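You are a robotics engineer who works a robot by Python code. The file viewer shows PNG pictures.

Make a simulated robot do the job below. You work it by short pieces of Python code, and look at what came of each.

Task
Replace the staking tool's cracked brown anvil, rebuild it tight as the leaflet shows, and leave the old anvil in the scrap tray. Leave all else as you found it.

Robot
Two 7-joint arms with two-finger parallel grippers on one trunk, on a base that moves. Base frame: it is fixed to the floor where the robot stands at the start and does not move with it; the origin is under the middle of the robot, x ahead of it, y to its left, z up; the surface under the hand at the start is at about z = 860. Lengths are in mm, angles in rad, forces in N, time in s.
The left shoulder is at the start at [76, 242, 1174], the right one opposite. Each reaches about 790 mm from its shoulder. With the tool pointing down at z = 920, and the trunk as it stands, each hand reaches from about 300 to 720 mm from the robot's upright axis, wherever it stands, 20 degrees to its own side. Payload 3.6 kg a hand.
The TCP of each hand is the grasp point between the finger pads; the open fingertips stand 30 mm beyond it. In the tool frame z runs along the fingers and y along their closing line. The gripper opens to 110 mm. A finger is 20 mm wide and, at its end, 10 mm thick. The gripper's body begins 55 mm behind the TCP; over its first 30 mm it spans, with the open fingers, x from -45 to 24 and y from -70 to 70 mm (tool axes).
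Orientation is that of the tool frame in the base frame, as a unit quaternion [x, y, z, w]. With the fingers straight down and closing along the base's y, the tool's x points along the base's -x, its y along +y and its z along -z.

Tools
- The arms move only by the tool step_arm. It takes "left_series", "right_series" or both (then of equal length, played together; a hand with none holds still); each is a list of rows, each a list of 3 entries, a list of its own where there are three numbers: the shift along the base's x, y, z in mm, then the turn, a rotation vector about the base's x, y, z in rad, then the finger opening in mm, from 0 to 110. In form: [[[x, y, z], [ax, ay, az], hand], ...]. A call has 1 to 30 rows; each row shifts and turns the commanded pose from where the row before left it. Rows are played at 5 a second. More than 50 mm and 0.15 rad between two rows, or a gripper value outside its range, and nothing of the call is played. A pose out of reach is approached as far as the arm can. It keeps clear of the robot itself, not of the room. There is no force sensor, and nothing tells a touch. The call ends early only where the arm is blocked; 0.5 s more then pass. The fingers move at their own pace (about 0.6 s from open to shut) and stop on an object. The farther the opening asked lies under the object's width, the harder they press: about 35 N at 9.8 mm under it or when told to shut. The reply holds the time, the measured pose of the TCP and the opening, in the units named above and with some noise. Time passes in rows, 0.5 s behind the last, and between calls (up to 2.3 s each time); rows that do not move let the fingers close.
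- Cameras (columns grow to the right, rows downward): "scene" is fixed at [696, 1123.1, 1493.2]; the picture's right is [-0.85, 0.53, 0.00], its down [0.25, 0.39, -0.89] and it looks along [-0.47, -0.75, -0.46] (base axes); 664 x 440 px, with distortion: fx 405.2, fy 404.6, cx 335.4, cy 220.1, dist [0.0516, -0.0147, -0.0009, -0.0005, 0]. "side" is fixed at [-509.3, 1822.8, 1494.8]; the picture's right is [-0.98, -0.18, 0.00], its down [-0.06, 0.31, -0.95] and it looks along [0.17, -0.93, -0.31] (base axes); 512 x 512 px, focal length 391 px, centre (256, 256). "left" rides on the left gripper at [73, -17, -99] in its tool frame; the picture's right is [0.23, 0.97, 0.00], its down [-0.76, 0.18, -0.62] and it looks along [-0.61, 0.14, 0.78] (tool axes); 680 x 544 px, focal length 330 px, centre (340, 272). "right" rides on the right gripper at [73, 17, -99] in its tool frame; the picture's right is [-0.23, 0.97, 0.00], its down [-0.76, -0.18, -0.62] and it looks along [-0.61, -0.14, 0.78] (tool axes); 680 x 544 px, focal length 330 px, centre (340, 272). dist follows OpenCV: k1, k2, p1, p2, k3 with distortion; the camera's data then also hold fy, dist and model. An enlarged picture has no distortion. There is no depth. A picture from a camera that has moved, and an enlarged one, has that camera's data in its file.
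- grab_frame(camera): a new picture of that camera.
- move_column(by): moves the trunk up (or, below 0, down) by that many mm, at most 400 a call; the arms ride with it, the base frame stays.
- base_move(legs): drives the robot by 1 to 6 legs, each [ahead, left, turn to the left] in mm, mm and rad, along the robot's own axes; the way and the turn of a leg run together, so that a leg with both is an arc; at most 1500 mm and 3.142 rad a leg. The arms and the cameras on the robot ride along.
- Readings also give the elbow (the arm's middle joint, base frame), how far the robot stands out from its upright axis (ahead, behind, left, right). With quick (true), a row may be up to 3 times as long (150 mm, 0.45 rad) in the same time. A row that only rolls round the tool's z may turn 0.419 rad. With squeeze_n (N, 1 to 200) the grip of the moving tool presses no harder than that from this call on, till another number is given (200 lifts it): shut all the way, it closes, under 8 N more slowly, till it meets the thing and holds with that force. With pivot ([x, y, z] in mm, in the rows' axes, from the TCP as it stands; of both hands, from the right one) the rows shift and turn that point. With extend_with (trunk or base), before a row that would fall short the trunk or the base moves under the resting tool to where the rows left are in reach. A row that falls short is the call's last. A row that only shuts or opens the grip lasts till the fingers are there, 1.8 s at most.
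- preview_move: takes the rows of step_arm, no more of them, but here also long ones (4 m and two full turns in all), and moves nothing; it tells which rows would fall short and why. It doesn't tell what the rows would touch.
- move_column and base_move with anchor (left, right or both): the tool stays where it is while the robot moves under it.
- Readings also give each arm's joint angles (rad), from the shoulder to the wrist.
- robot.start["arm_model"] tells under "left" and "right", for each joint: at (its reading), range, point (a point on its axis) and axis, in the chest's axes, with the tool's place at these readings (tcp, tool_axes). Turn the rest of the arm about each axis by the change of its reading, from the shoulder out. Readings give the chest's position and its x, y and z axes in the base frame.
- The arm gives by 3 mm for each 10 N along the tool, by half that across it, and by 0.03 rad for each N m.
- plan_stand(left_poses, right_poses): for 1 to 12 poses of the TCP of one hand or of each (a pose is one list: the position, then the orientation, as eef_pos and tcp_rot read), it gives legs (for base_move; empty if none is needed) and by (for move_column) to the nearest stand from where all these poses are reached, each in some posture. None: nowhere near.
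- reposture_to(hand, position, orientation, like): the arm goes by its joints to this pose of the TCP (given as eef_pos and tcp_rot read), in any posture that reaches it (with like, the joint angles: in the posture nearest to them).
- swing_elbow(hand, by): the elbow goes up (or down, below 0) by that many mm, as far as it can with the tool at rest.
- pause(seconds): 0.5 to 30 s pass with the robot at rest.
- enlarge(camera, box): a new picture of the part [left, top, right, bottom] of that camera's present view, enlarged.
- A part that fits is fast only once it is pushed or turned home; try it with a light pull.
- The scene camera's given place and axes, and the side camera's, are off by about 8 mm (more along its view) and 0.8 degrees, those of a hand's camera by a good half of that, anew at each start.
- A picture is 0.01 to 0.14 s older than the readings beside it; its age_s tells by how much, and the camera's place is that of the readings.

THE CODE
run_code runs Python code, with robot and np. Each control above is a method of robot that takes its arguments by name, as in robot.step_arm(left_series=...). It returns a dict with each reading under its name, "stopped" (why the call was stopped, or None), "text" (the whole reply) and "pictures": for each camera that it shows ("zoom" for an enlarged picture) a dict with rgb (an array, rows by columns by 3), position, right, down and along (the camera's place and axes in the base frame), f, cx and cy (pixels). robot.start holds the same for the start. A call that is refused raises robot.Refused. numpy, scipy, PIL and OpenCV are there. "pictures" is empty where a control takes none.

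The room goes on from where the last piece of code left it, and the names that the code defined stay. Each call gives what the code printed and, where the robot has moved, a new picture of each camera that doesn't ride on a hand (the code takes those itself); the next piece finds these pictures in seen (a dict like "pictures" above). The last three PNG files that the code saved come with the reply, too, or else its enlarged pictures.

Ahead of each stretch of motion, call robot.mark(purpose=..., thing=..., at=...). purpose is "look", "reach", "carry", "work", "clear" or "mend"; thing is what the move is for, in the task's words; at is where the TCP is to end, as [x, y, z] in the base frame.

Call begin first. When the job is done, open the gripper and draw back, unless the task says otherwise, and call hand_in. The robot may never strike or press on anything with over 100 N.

Request:
begin()

```text
The code runs in /workdir/runs/start0.
t: 0.0
left_eef_pos: [381.0, 446.9, 1105.9]
left_tcp_rot: [-0.001, 1.0, 0.0, 0.0]
left_finger_gap: 110.2
left_joint angles: [1.412, 1.445, -0.815, 1.941, 2.813, -2.658, 1.621]
left_elbow: [139.9, 547.8, 1173.7]
right_eef_pos: [345.9, 43.9, 1048.1]
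right_tcp_rot: [0.001, 1.0, 0.0, 0.0]
right_finger_gap: 110.1
right_joint angles: [2.091, 0.091, -1.684, 1.895, 2.393, -1.66, 2.255]
right_elbow: [371.4, -243.7, 1282.7]
trunk travel left (down, up): [-290.0, 473.0]
robot x, y, heading: [-1.5, -4.4, -0.002]
stands out: [437.0, 270.0, 615.0, 306.0]
chest position: [57.0, 0.1, 1176.3]
chest axes: [[0.9876, 0.0, -0.1572], [0.0, 1.0, -0.0002], [0.1572, 0.0002, 0.9876]]
at 0 s; pictures: scene, side
```

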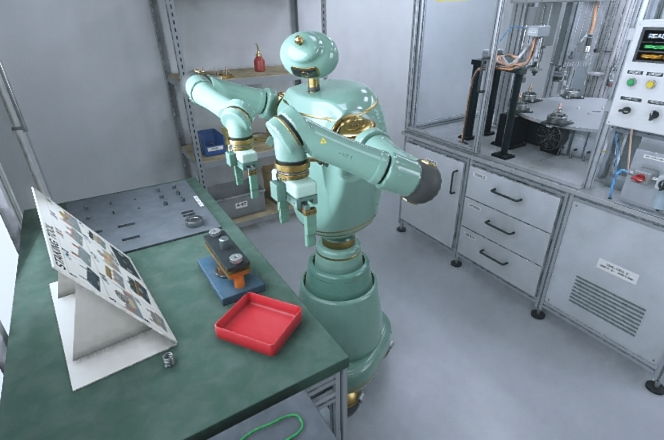

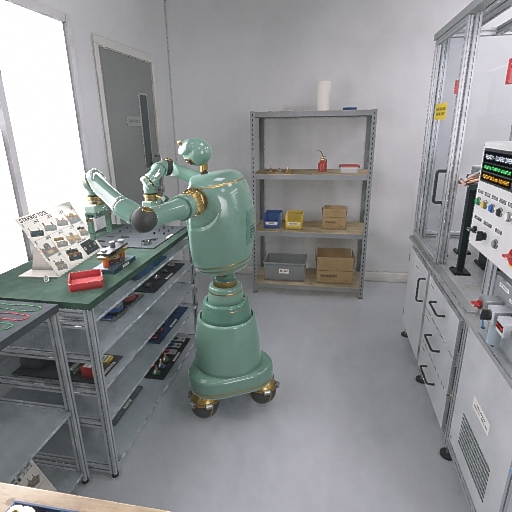

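```python
from PIL import Image
import os
def save(p,name):
    Image.fromarray(p['rgb']).save(name)
print(robot.start.keys())
print(robot.start['arm_model'])
l=robot.grab_frame(camera='left'); r=robot.grab_frame(camera='right')
save(l['pictures']['left'],'l0.png'); save(r['pictures']['right'],'r0.png')
print(l['text'])
z=robot.enlarge(camera='scene',box=[170,200,310,320]); save(z['pictures']['zoom'],'z0.png')
print({k:v for k,v in z['pictures']['zoom'].items() if k!='rgb'})
```

```text
dict_keys(['stopped', 'text', 't', 'left_eef_pos', 'left_tcp_rot', 'left_finger_gap', 'left_joint angles', 'left_elbow', 'right_eef_pos', 'right_tcp_rot', 'right_finger_gap', 'right_joint angles', 'right_elbow', 'trunk travel left (down, up)', 'robot x, y, heading', 'stands out', 'chest position', 'chest axes', 'pictures', 'arm_model'])
{'left': {'at': [1.41267, 1.44513, -0.81472, 1.94081, 2.81365, -2.65726, 1.62228], 'range': [[-1.15192, 2.96706], [-0.40143, 2.56563], [-2.56563, 2.56563], [0.03491, 2.51327], [-2.86234, 2.86234], [-2.86234, 2.86234], [-3.00197, 3.00197]], 'point': [[19.4, 173.4, 0.2], [19.4, 241.4, 0.3], [31.0, 334.3, -1.6], [81.9, 548.3, 10.6], [160.3, 533.4, 65.2], [301.4, 446.5, 169.6], [310.0, 446.5, 115.2]], 'axis': [[0.0, -1.0, -0.0002], [0.1571, -0.0002, 0.9876], [-0.1237, -0.9921, 0.0195], [0.5579, -0.0858, -0.8254], [-0.7203, 0.4438, -0.533], [-0.9326, 0.0435, 0.3582], [-0.157, -0.0002, 0.9876]], 'slides': [False, False, False, False, False, False, False], 'tcp': [331.2, 446.5, -18.1], 'tool_axes': [[-0.9876, -0.001, -0.157], [-0.001, 1.0, 0.0001], [0.157, 0.0002, -0.9876]]}, 'right': {'at': [2.0909, 0.09041, -1.68442, 1.89613, 2.39232, -1.65998, 2.25566], 'range': [[-1.15192, 2.96706], [-0.40143, 2.56563], [-2.56563, 2.56563], [0.03491, 2.51327], [-2.86234, 2.86234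], [-2.86234, 2.86234], [-3.00197, 3.00197]], 'point': [[19.4, -174.0, 0.2], [19.4, -242.0, 0.1], [100.3, -250.5, 46.5], [292.9, -241.4, 153.1], [304.3, -145.6, 147.1], [275.1, 43.7, 106.1], [283.8, 43.8, 51.8]], 'axis': [[0.0, -1.0, -0.0002], [0.4974, 0.0002, -0.8675], [0.864, -0.0904, 0.4953], [-0.4853, 0.1128, 0.867], [-0.1488, 0.9665, -0.209], [0.7414, 0.5479, -0.3875], [0.1582, 0.0005, -0.9874]], 'slides': [False, False, False, False, False, False, False], 'tcp': [305.2, 43.8, -81.5], 'tool_axes': [[-0.9874, 0.0001, -0.1582], [0.0001, 1.0, 0.0005], [0.1582, 0.0005, -0.9874]]}}
taken
{'position': array([ 696. , 1123.1, 1493.2]), 'right': array([-0.8476,  0.5306,  0.    ]), 'down': array([ 0.2459,  0.3929, -0.8861]), 'along': array([-0.4702, -0.7511, -0.4635]), 'f': 1488.7, 'cx': 679.7, 'cy': 73.7, 'age_s': 0.117}
at 0 s; pictures: l0.png, r0.png, z0.png
```

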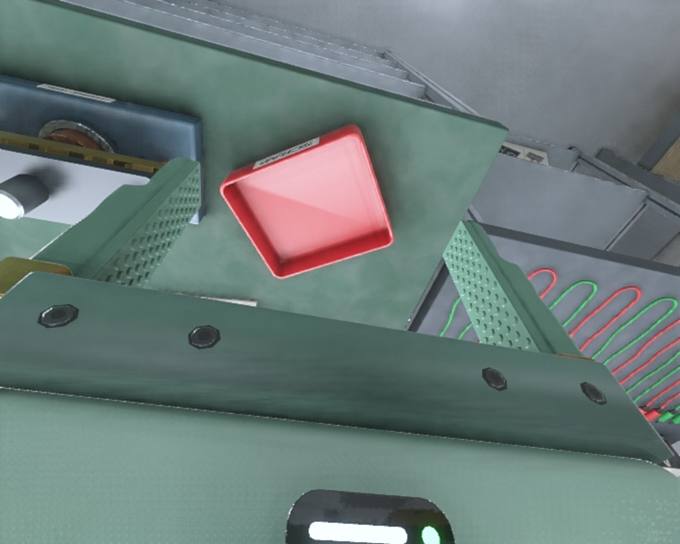

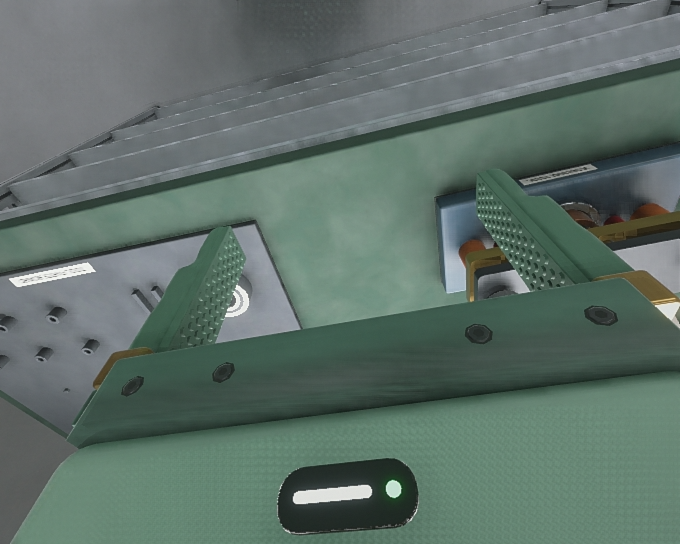

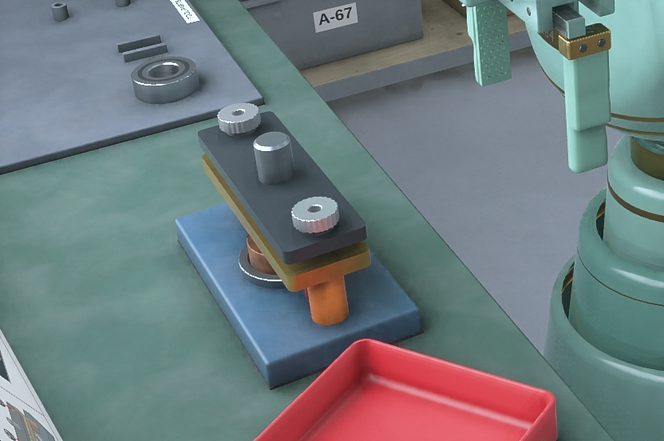

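```python
z=robot.enlarge(camera='side',box=[12,195,102,285]); save(z['pictures']['zoom'],'z1.png')
z=robot.enlarge(camera='scene',box=[20,180,190,380]); save(z['pictures']['zoom'],'z2.png')
z=robot.enlarge(camera='side',box=[60,205,160,305]); save(z['pictures']['zoom'],'z3.png')
```

```text
at 0 s; pictures: z1.png, z2.png, z3.png
```

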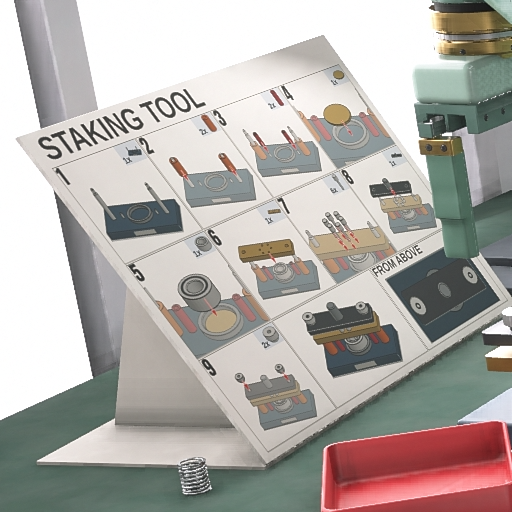

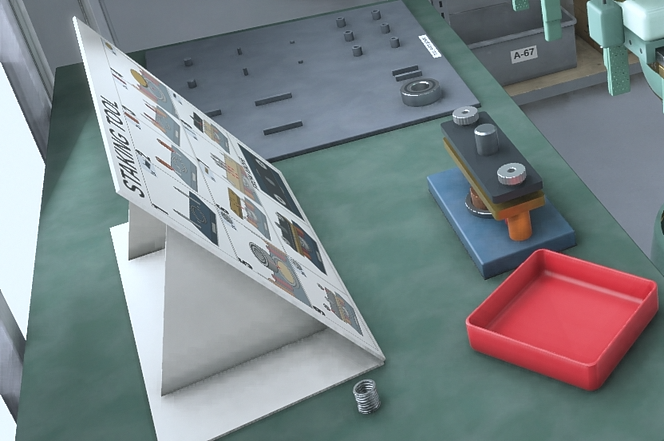

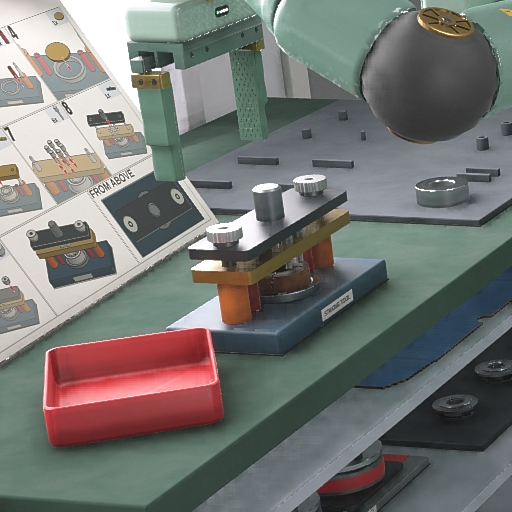

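```python
z=robot.enlarge(camera='side',box=[20,205,65,250]); Image.fromarray(z['pictures']['zoom']['rgb']).resize((1024,1024),Image.LANCZOS).save('z1.png')
z=robot.enlarge(camera='side',box=[50,203,95,248]); Image.fromarray(z['pictures']['zoom']['rgb']).resize((1024,1024),Image.LANCZOS).save('z2.png')
z=robot.enlarge(camera='side',box=[42,232,92,282]); Image.fromarray(z['pictures']['zoom']['rgb']).resize((1024,1024),Image.LANCZOS).save('z3.png')
```

```text
at 0 s; pictures: z1.png, z2.png, z3.png
```

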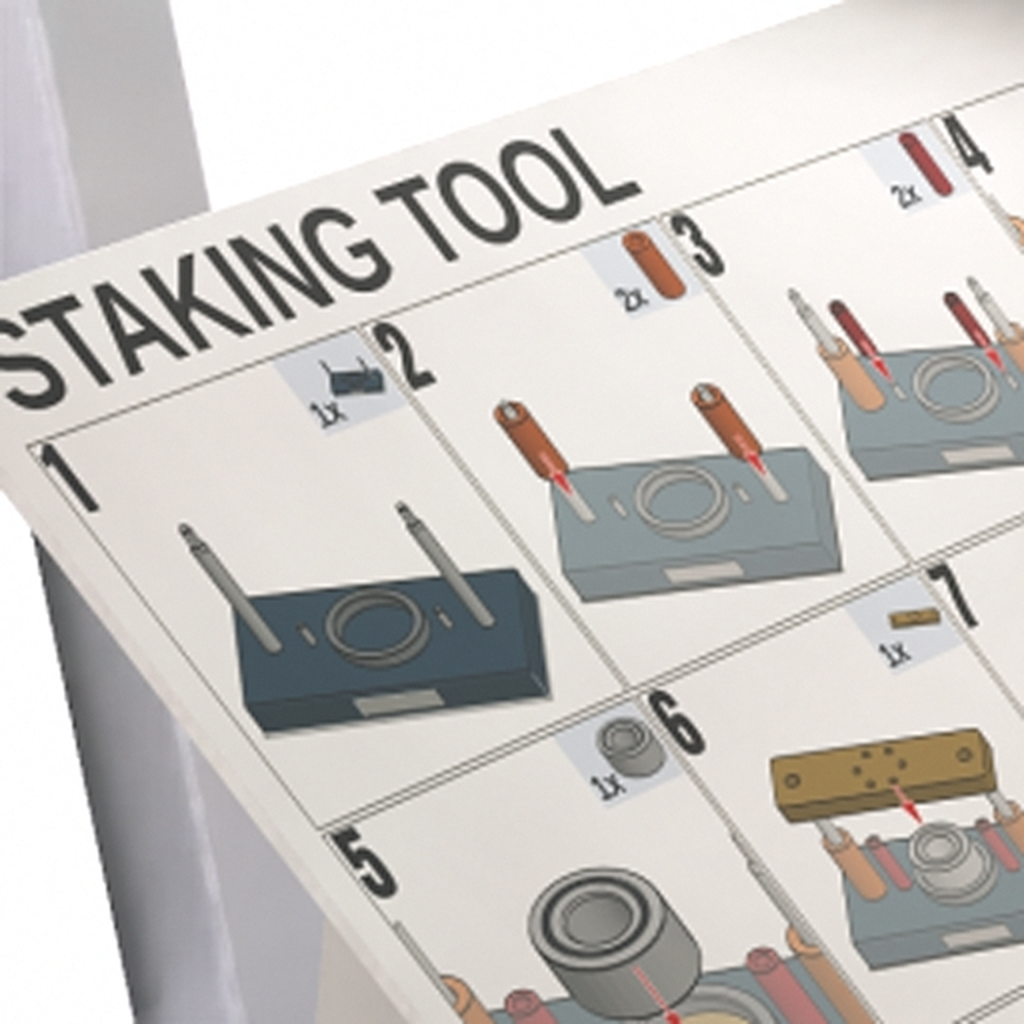

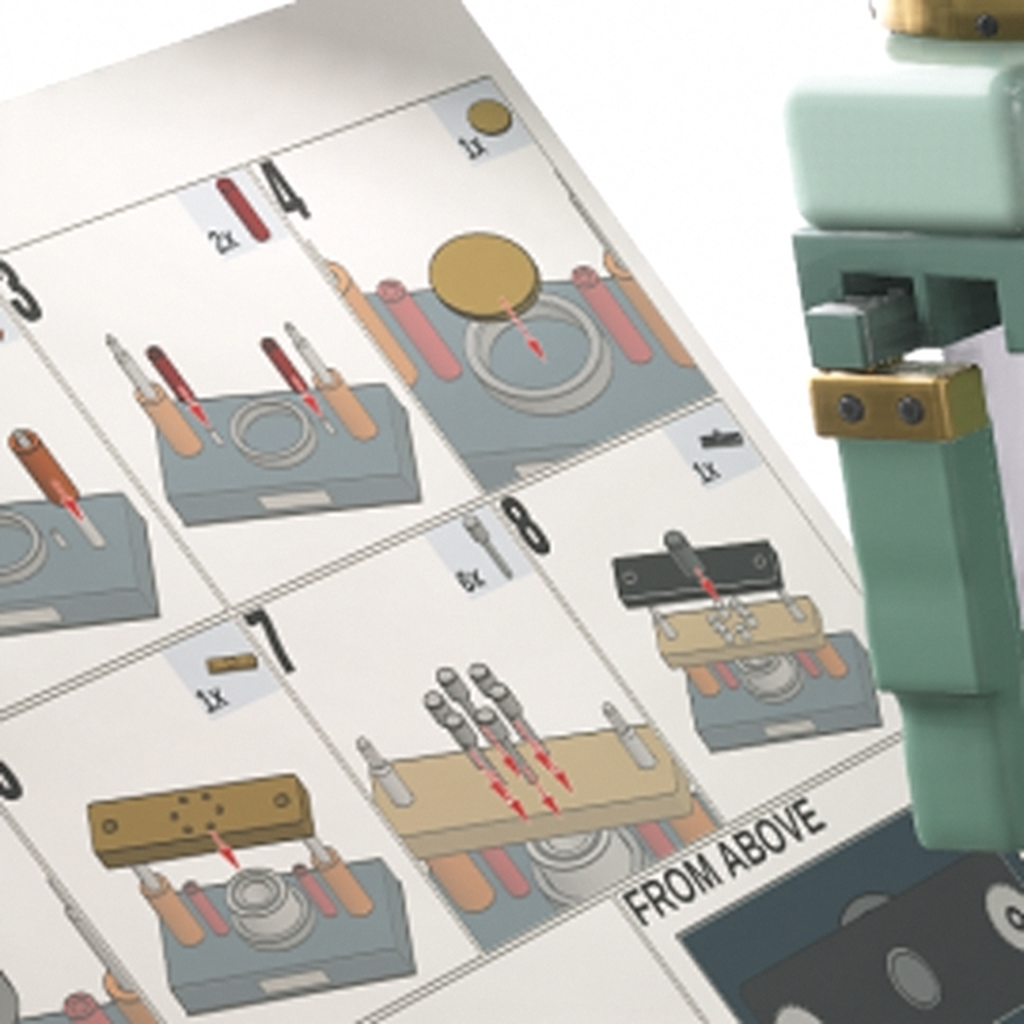

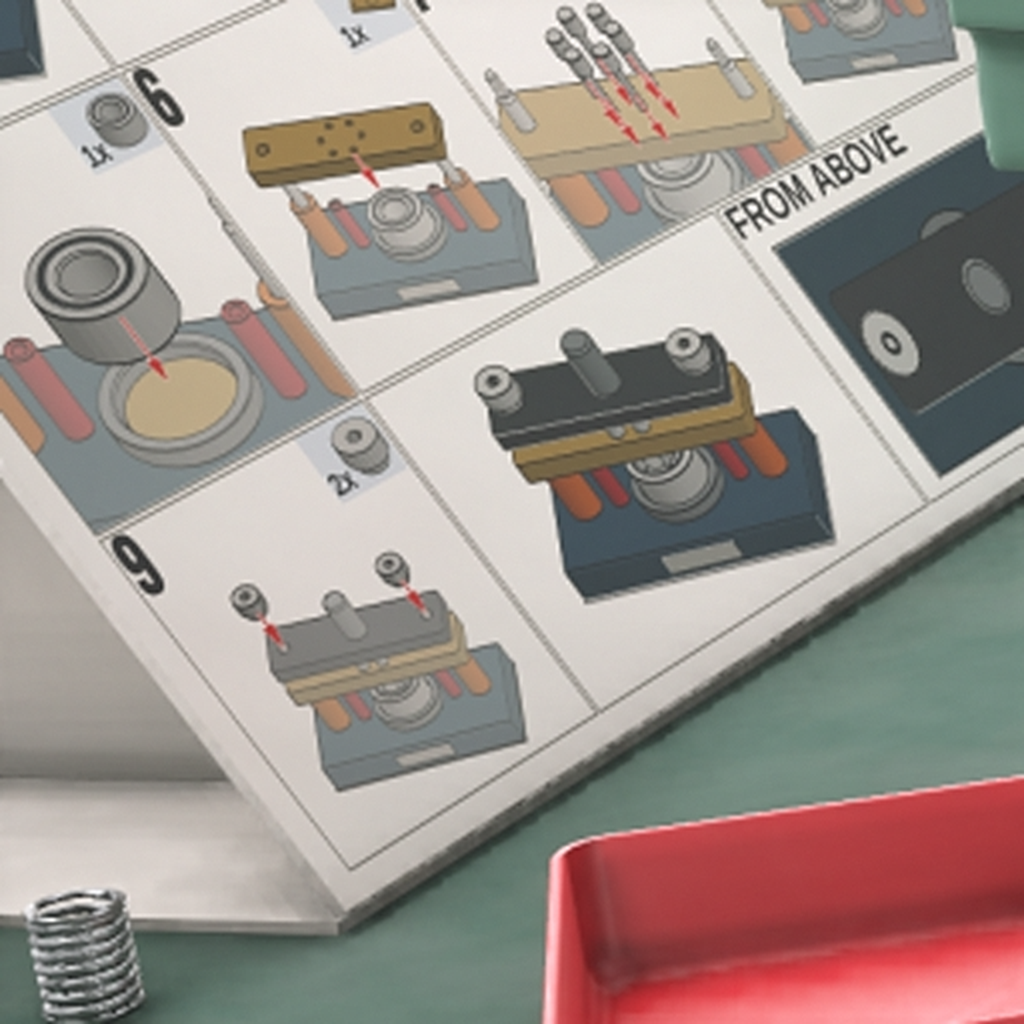

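```python
def zoom(cam,box,name=None,scale=1.5):
    z=robot.enlarge(camera=cam,box=box)['pictures']['zoom']
    if name:
        im=Image.fromarray(z['rgb']); im.resize((int(im.width*scale),int(im.height*scale)),Image.LANCZOS).save(name)
    return z
zs_mat=zoom('scene',[55,165,220,270],'z1.png',2)
zs_tool=zoom('scene',[175,222,285,310],'z2.png',2)
zd_tool=zoom('side',[85,225,145,285],'z3.png',2)
```

```text
at 0 s; pictures: z1.png, z2.png, z3.png
```

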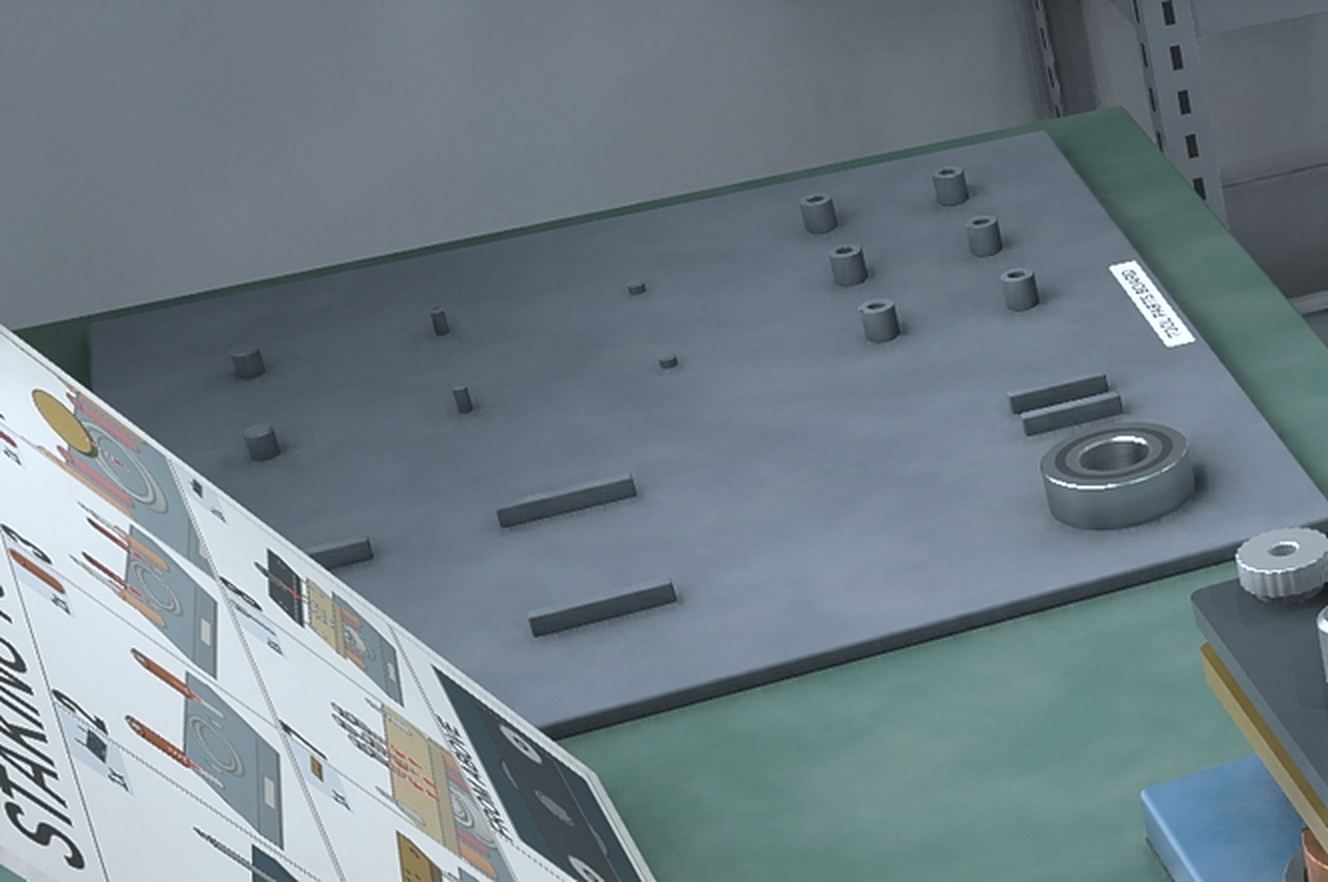

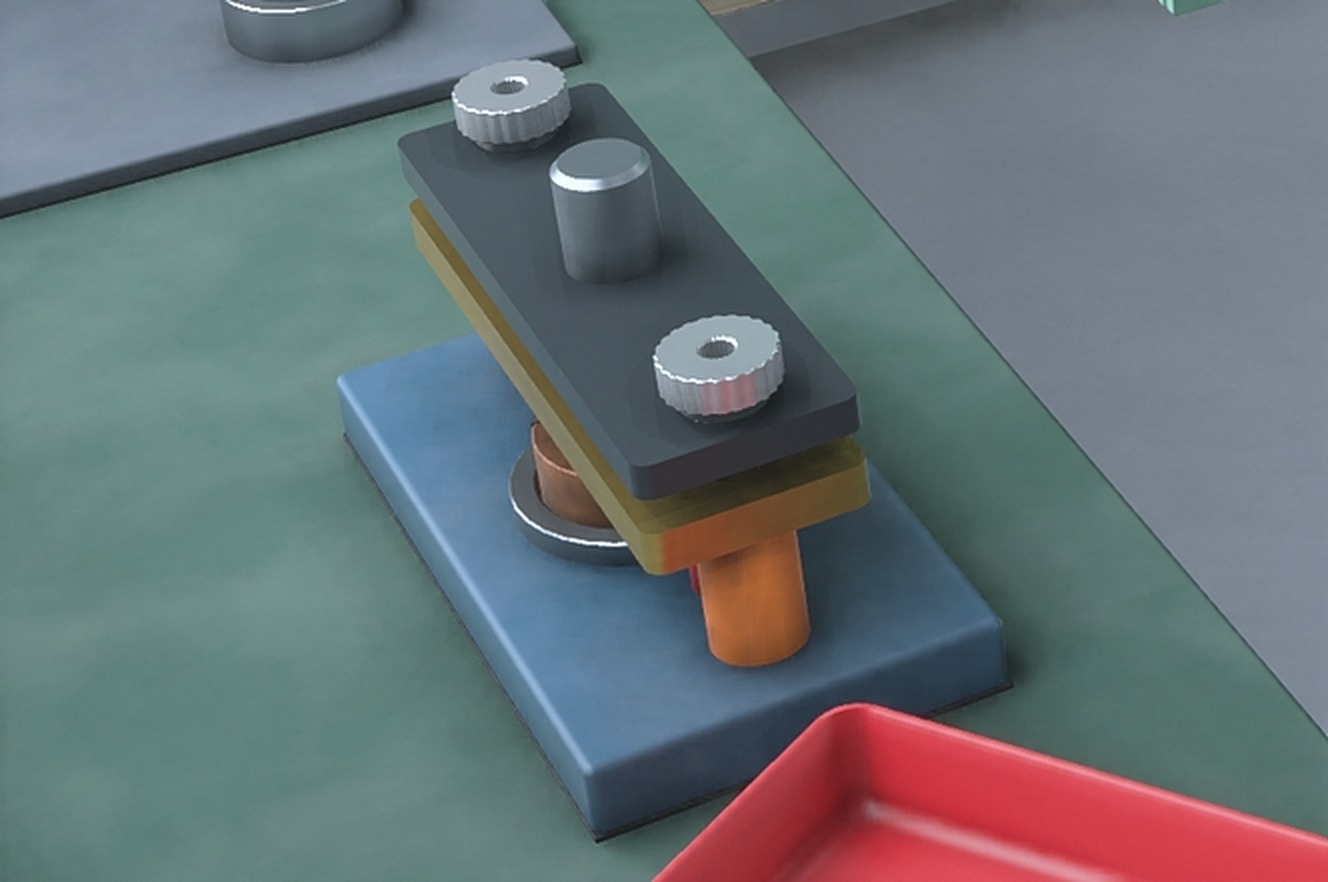

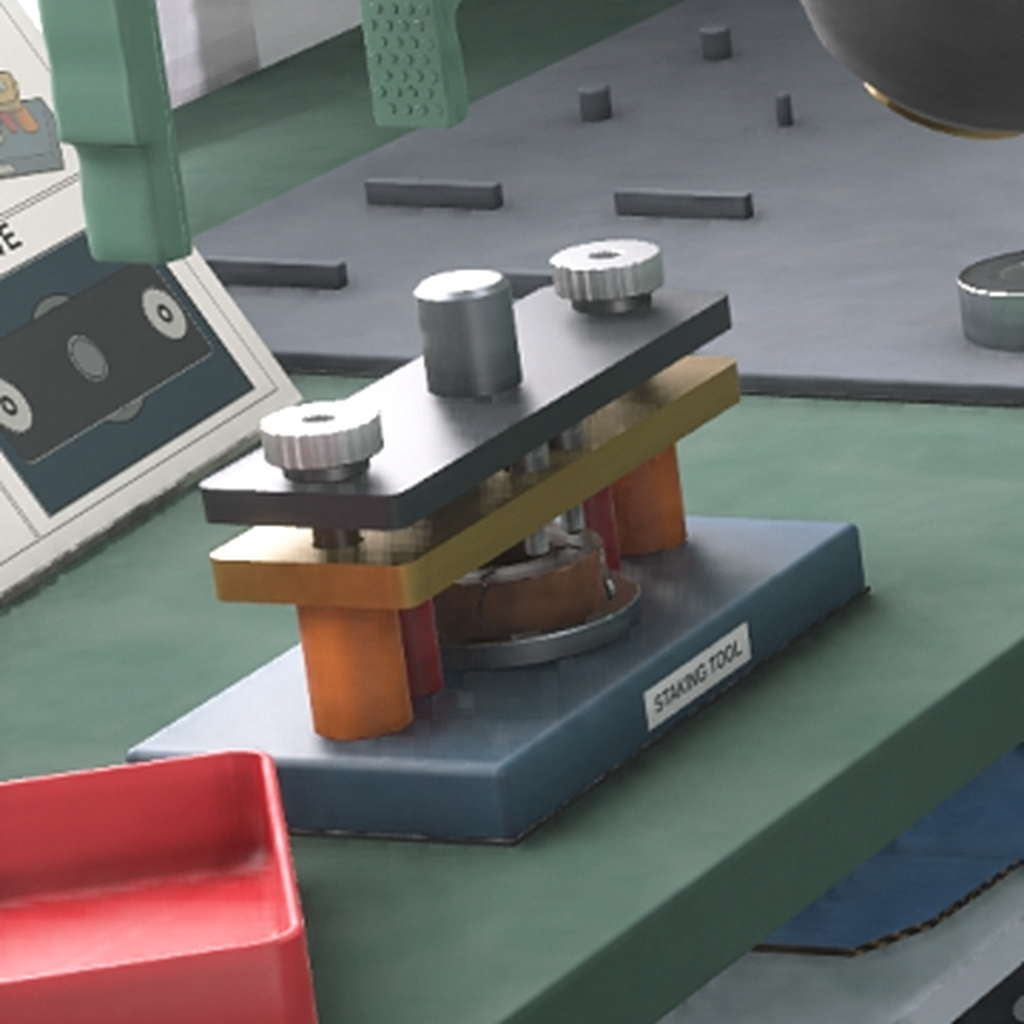

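```python
from scipy.spatial.transform import Rotation as Rot
np.set_printoptions(precision=2,suppress=True,linewidth=160)
def ray(p,u,v):
    d=np.array(p['along'])+np.array(p['right'])*(u-p['cx'])/p['f']+np.array(p['down'])*(v-p['cy'])/p['f']
    return np.array(p['position'],float),d/np.linalg.norm(d)
def onz(p,u,v,z):
    o,d=ray(p,u,v); return o+d*(z-o[2])/d[2]
def tri(rays):
    A=np.zeros((3,3));b=np.zeros(3)
    for o,d in rays:
        M=np.eye(3)-np.outer(d,d);A+=M;b+=M@o
    X=np.linalg.solve(A,b)
    return X,np.array([np.linalg.norm(np.cross(X-o,d)) for o,d in rays])
def proj(p,X):
    d=np.asarray(X,float)-np.array(p['position'])
    w=d@np.array(p['along'])
    return np.stack([p['cx']+p['f']*(d@np.array(p['right']))/w,p['cy']+p['f']*(d@np.array(p['down']))/w],-1)
pts={'nutL':((717,347),(319,418)),'nutR':((510,84),(605,256)),'knob':((600,160),(462,281)),'base_nearL':((1001,622),(499,768)),'base_farL':((590,773),(130,752)),'base_nearL_bot':((1013,686),(516,842)),'top_nearL':((855,390),(398,495)),'top_farL':((640,468),(202,485)),'top_nearR':((600,84),(726,292))}
for k,(a,b) in pts.items():
    print(k,*tri([ray(zs_tool,a[0]/2,a[1]/2),ray(zd_tool,b[0]/2,b[1]/2)]))
for k,a in {'anvil':(1114,452),}.items(): print(k,onz(zs_mat,a[0]/2,a[1]/2,885))
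for k,a in {'s1':(950,200),'s2':(984,250),'s3':(1020,303),'s4':(819,228),'s5':(848,278),'s6':(881,335),'n1':(637,291),'n2':(668,364),'p1':(440,332),'p2':(463,409),'o1':(248,373),'o2':(262,455),'r1a':(502,527),'r1b':(636,495),'r2a':(533,637),'r2b':(677,600),'r3b':(372,558),'corner':(1045,131),'corner2':(90,325)}.items(): print(k,onz(zs_mat,a[0]/2,a[1]/2,866))
zl=zoom('left',[0,60,220,236],'z1.png',1.5)
zr=zoom('right',[420,130,680,338],'z2.png',1.5)
zr2=zoom('right',[0,200,310,448],'z3.png',1.5)
```

```text
nutL [464.42 308.24 971.08] [1.26 1.26]
nutR [466.62 156.25 971.8 ] [1.57 1.57]
knob [465.6  232.11 985.92] [1.88 1.88]
base_nearL [410.1  333.08 885.74] [1.77 1.77]
base_farL [515.24 334.31 883.76] [1.56 1.56]
base_nearL_bot [408.35 332.31 864.86] [1.83 1.83]
top_nearL [436.4  320.88 955.87] [0.99 0.99]
top_farL [490.55 324.13 955.79] [1.67 1.67]
top_nearR [439.2  141.7  957.73] [2.33 2.33]
anvil [ 462.43 -111.88  885.  ]
s1 [ 451.03 -452.01  866.  ]
s2 [ 451.38 -384.03  866.  ]
s3 [ 451.75 -316.61  866.  ]
s4 [ 510.1  -450.25  866.  ]
s5 [ 510.48 -384.72  866.  ]
s6 [ 510.91 -314.92  866.  ]
n1 [ 592.94 -419.92  866.  ]
n2 [ 593.92 -333.08  866.  ]
p1 [ 672.27 -419.5   866.  ]
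p2 [ 673.11 -332.46  866.  ]
o1 [ 745.93 -417.98  866.  ]
o2 [ 746.94 -330.04  866.  ]
r1a [ 673.02 -212.54  866.  ]
r1b [ 624.75 -213.27  866.  ]
r2a [ 674.61 -114.93  866.  ]
r2b [ 625.36 -115.99  866.  ]
r3b [ 718.26 -211.89  866.  ]
corner [ 391.03 -516.39  866.  ]
corner2 [ 800.57 -508.18  866.  ]
at 0 s; pictures: z1.png, z2.png, z3.png
```

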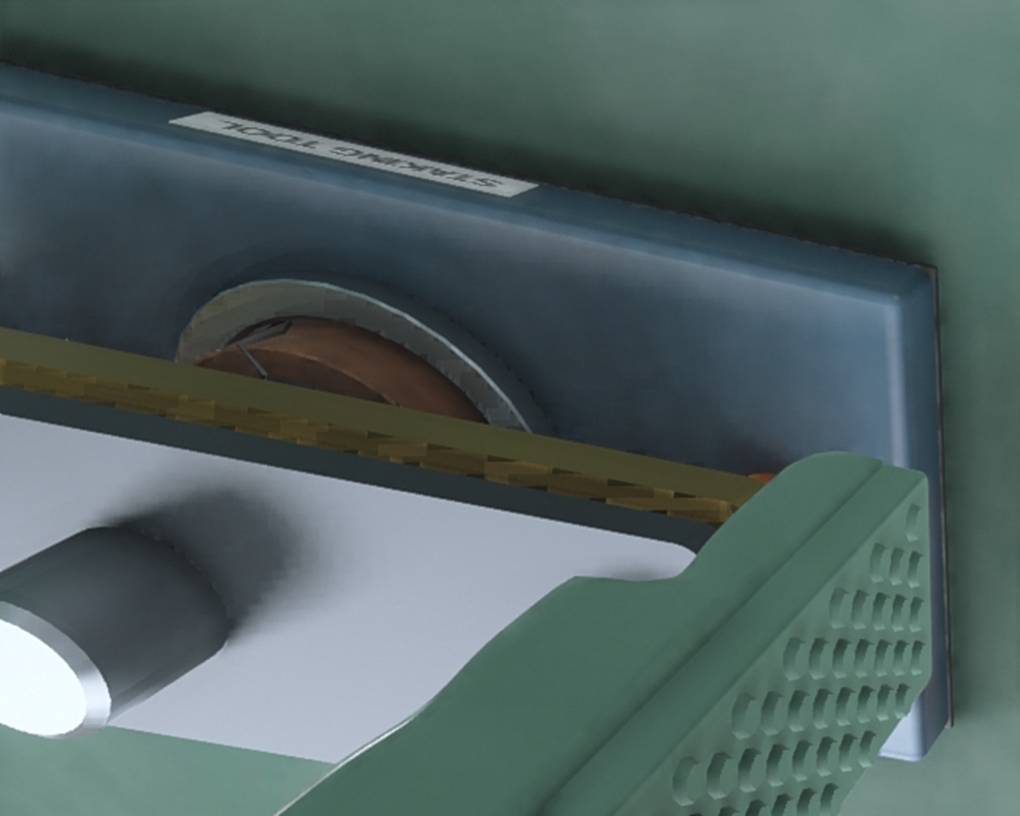

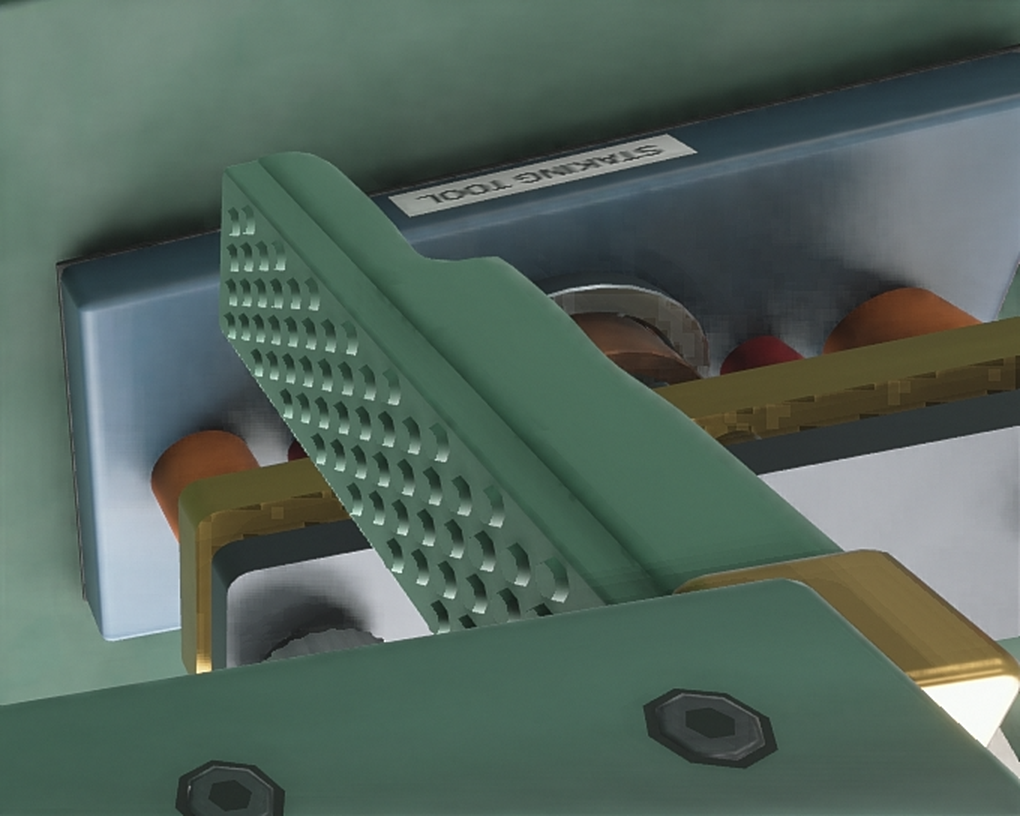

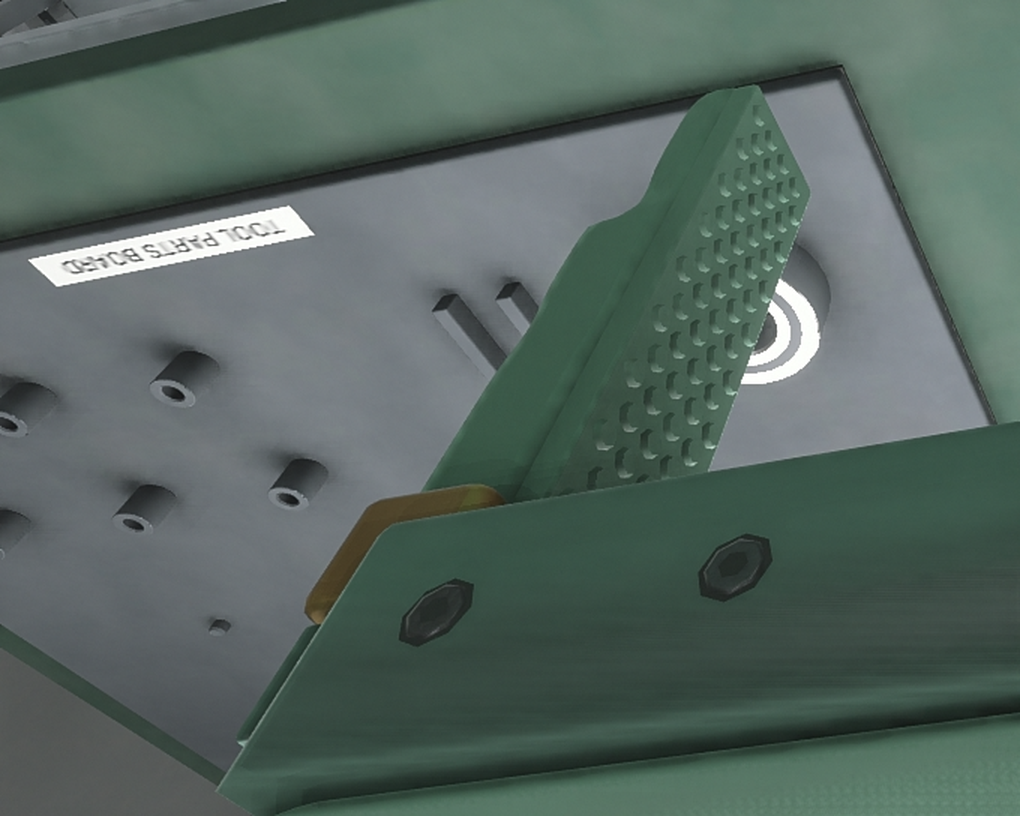

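```python
g=robot.grab_frame(camera='left'); print(g.keys()); print({k:v for k,v in g['pictures']['left'].items() if k!='rgb'})
g=robot.grab_frame(camera='left'); print({k:v for k,v in g['pictures']['left'].items() if k!='rgb'})
g=robot.grab_frame(camera='right'); print({k:v for k,v in g['pictures']['right'].items() if k!='rgb'})
pv=robot.preview_move(right_series=[[[120,112,0],[0,0,0],50]]); print(pv)
print({k:v for k,v in robot.start['pictures']['scene'].items() if k!='rgb'})
zs_h=zoom('scene',[215,140,335,230],'z1.png',2)
zd_h=zoom('side',[80,165,165,250],'z2.png',2)
```

```text
dict_keys(['stopped', 'text', 'taken', 'pictures'])
{'position': array([ 309. ,  428.4, 1204.4]), 'right': array([-0.23,  0.97,  0.  ]), 'down': array([0.76, 0.18, 0.62]), 'along': array([ 0.61,  0.14, -0.78]), 'f': 329.5, 'cx': 340.0, 'cy': 272.0, 'age_s': 0.13}
{'position': array([ 309. ,  428.4, 1204.4]), 'right': array([-0.23,  0.97,  0.  ]), 'down': array([0.76, 0.18, 0.62]), 'along': array([ 0.61,  0.14, -0.78]), 'f': 329.5, 'cx': 340.0, 'cy': 272.0, 'age_s': 0.13}
{'position': array([ 272.1,   61.1, 1145.9]), 'right': array([0.23, 0.97, 0.  ]), 'down': array([ 0.76, -0.18,  0.62]), 'along': array([ 0.61, -0.14, -0.78]), 'f': 329.5, 'cx': 340.0, 'cy': 272.0, 'age_s': 0.134}
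{'stopped': None, 'text': 'every row is in reach', 'every row is in reach': '', 'pictures': {}}
{'position': array([ 696. , 1123.1, 1493.2]), 'right': array([-0.85,  0.53,  0.  ]), 'down': array([ 0.25,  0.39, -0.89]), 'along': array([-0.47, -0.75, -0.46]), 'f': 405.2, 'cx': 335.4, 'cy': 220.1, 'fy': 404.6, 'dist': array([ 0.05, -0.01, -0.  , -0.  ,  0.  ]), 'model': 'radial', 'age_s': 0.117}
at 0 s; pictures: scene, side, z1.png, z2.png
```

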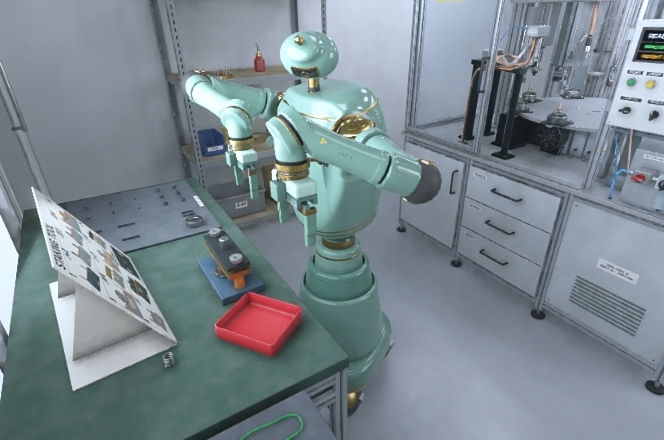

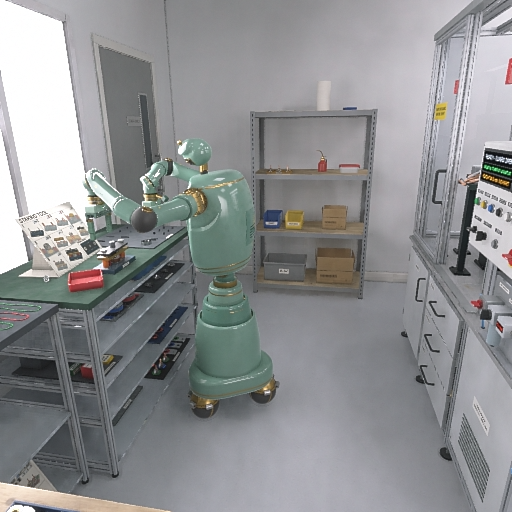

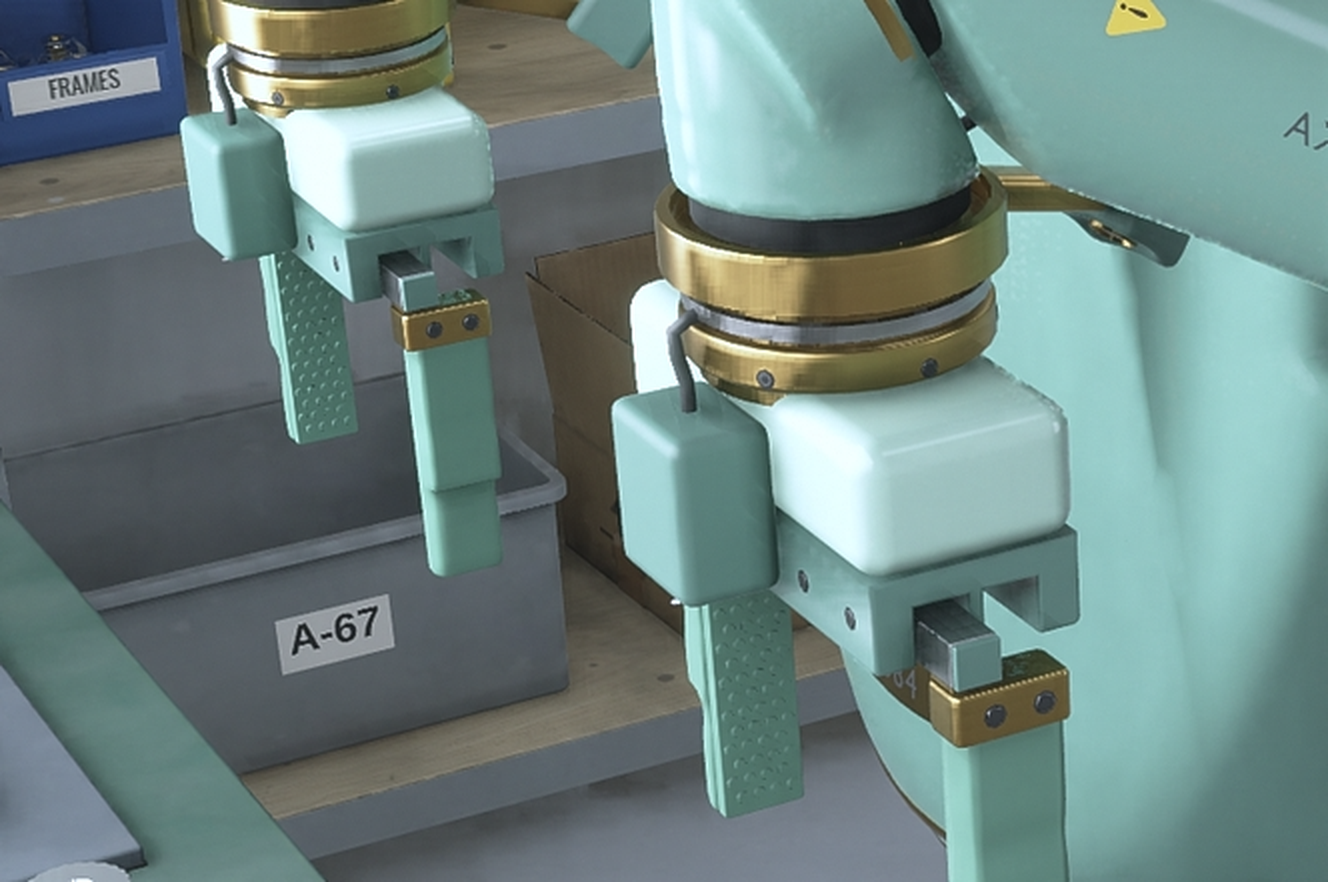

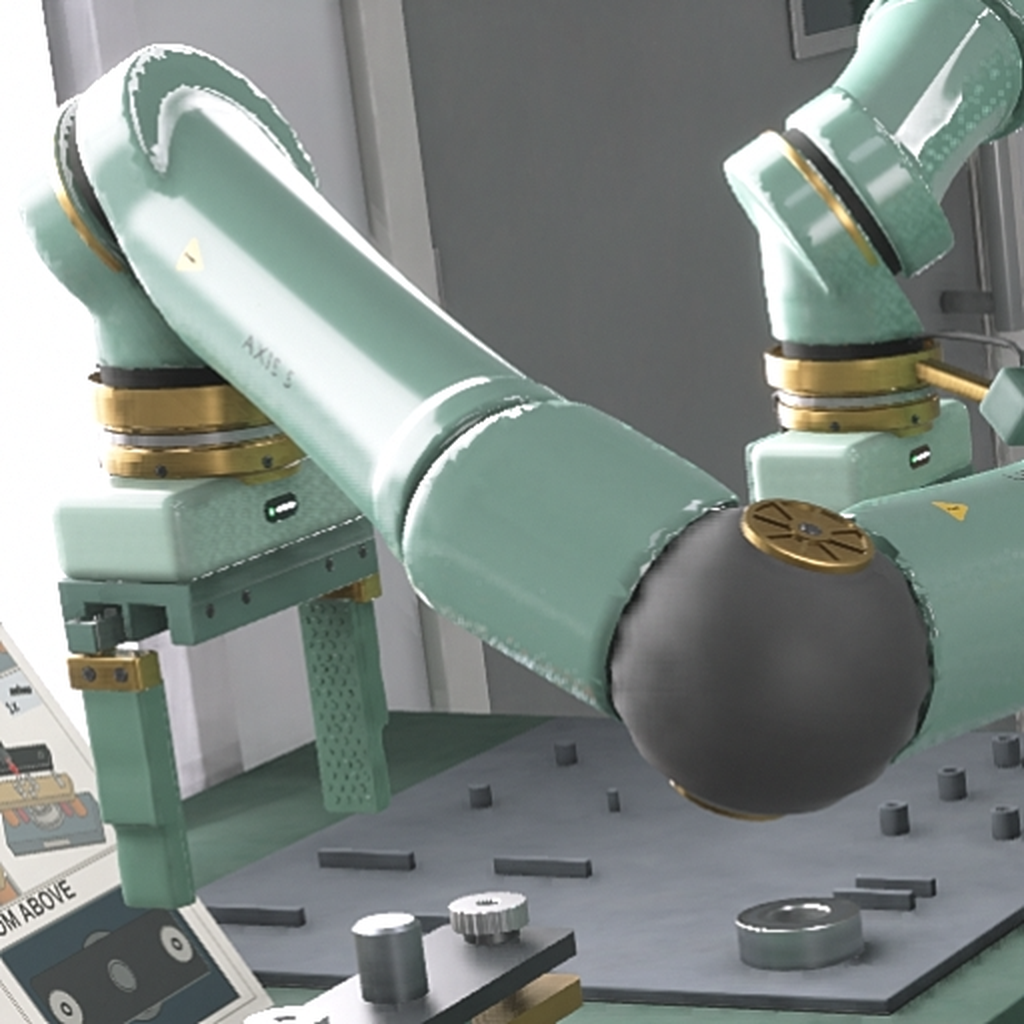

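```python
from scipy.optimize import least_squares
np.set_printoptions(precision=4,suppress=True,linewidth=160)
def Rc(p):
    M=np.stack([p['right'],p['down'],p['along']],1); U,_,Vt=np.linalg.svd(M); return U@Vt
L0=l['pictures']['left']; R0=r['pictures']['right']
S=robot.start
for h,p in (('left',L0),('right',R0)):
    Rt=Rot.from_quat(S[h+'_tcp_rot']).as_matrix()
    print(h,Rt.T@(p['position']-np.array(S[h+'_eef_pos'])),'\n',(Rt.T@Rc(p)).T)
    print(p['right'],p['down'],p['along'])
zl2=zoom('left',[400,180,560,308],'z1.png',1.5)
print(zl2['f'],zl['f'])
```

```text
left [ 72.0369 -18.356  -98.5   ] 
 [[ 0.2242  0.9745 -0.0011]
 [-0.7628  0.1748 -0.6226]
 [-0.6065  0.1404  0.7826]]
[-0.2262  0.9741  0.0011] [0.7624 0.1763 0.6226] [ 0.6062  0.1416 -0.7826]
right [ 73.8343  17.0524 -97.8   ] 
 [[-0.2249  0.9744 -0.0002]
 [-0.7617 -0.1759 -0.6236]
 [-0.6077 -0.1401  0.7817]]
[0.2268 0.9739 0.0002] [ 0.7613 -0.1774  0.6236] [ 0.6074 -0.1414 -0.7817]
1400.5 1018.5
at 0 s; pictures: z1.png
```

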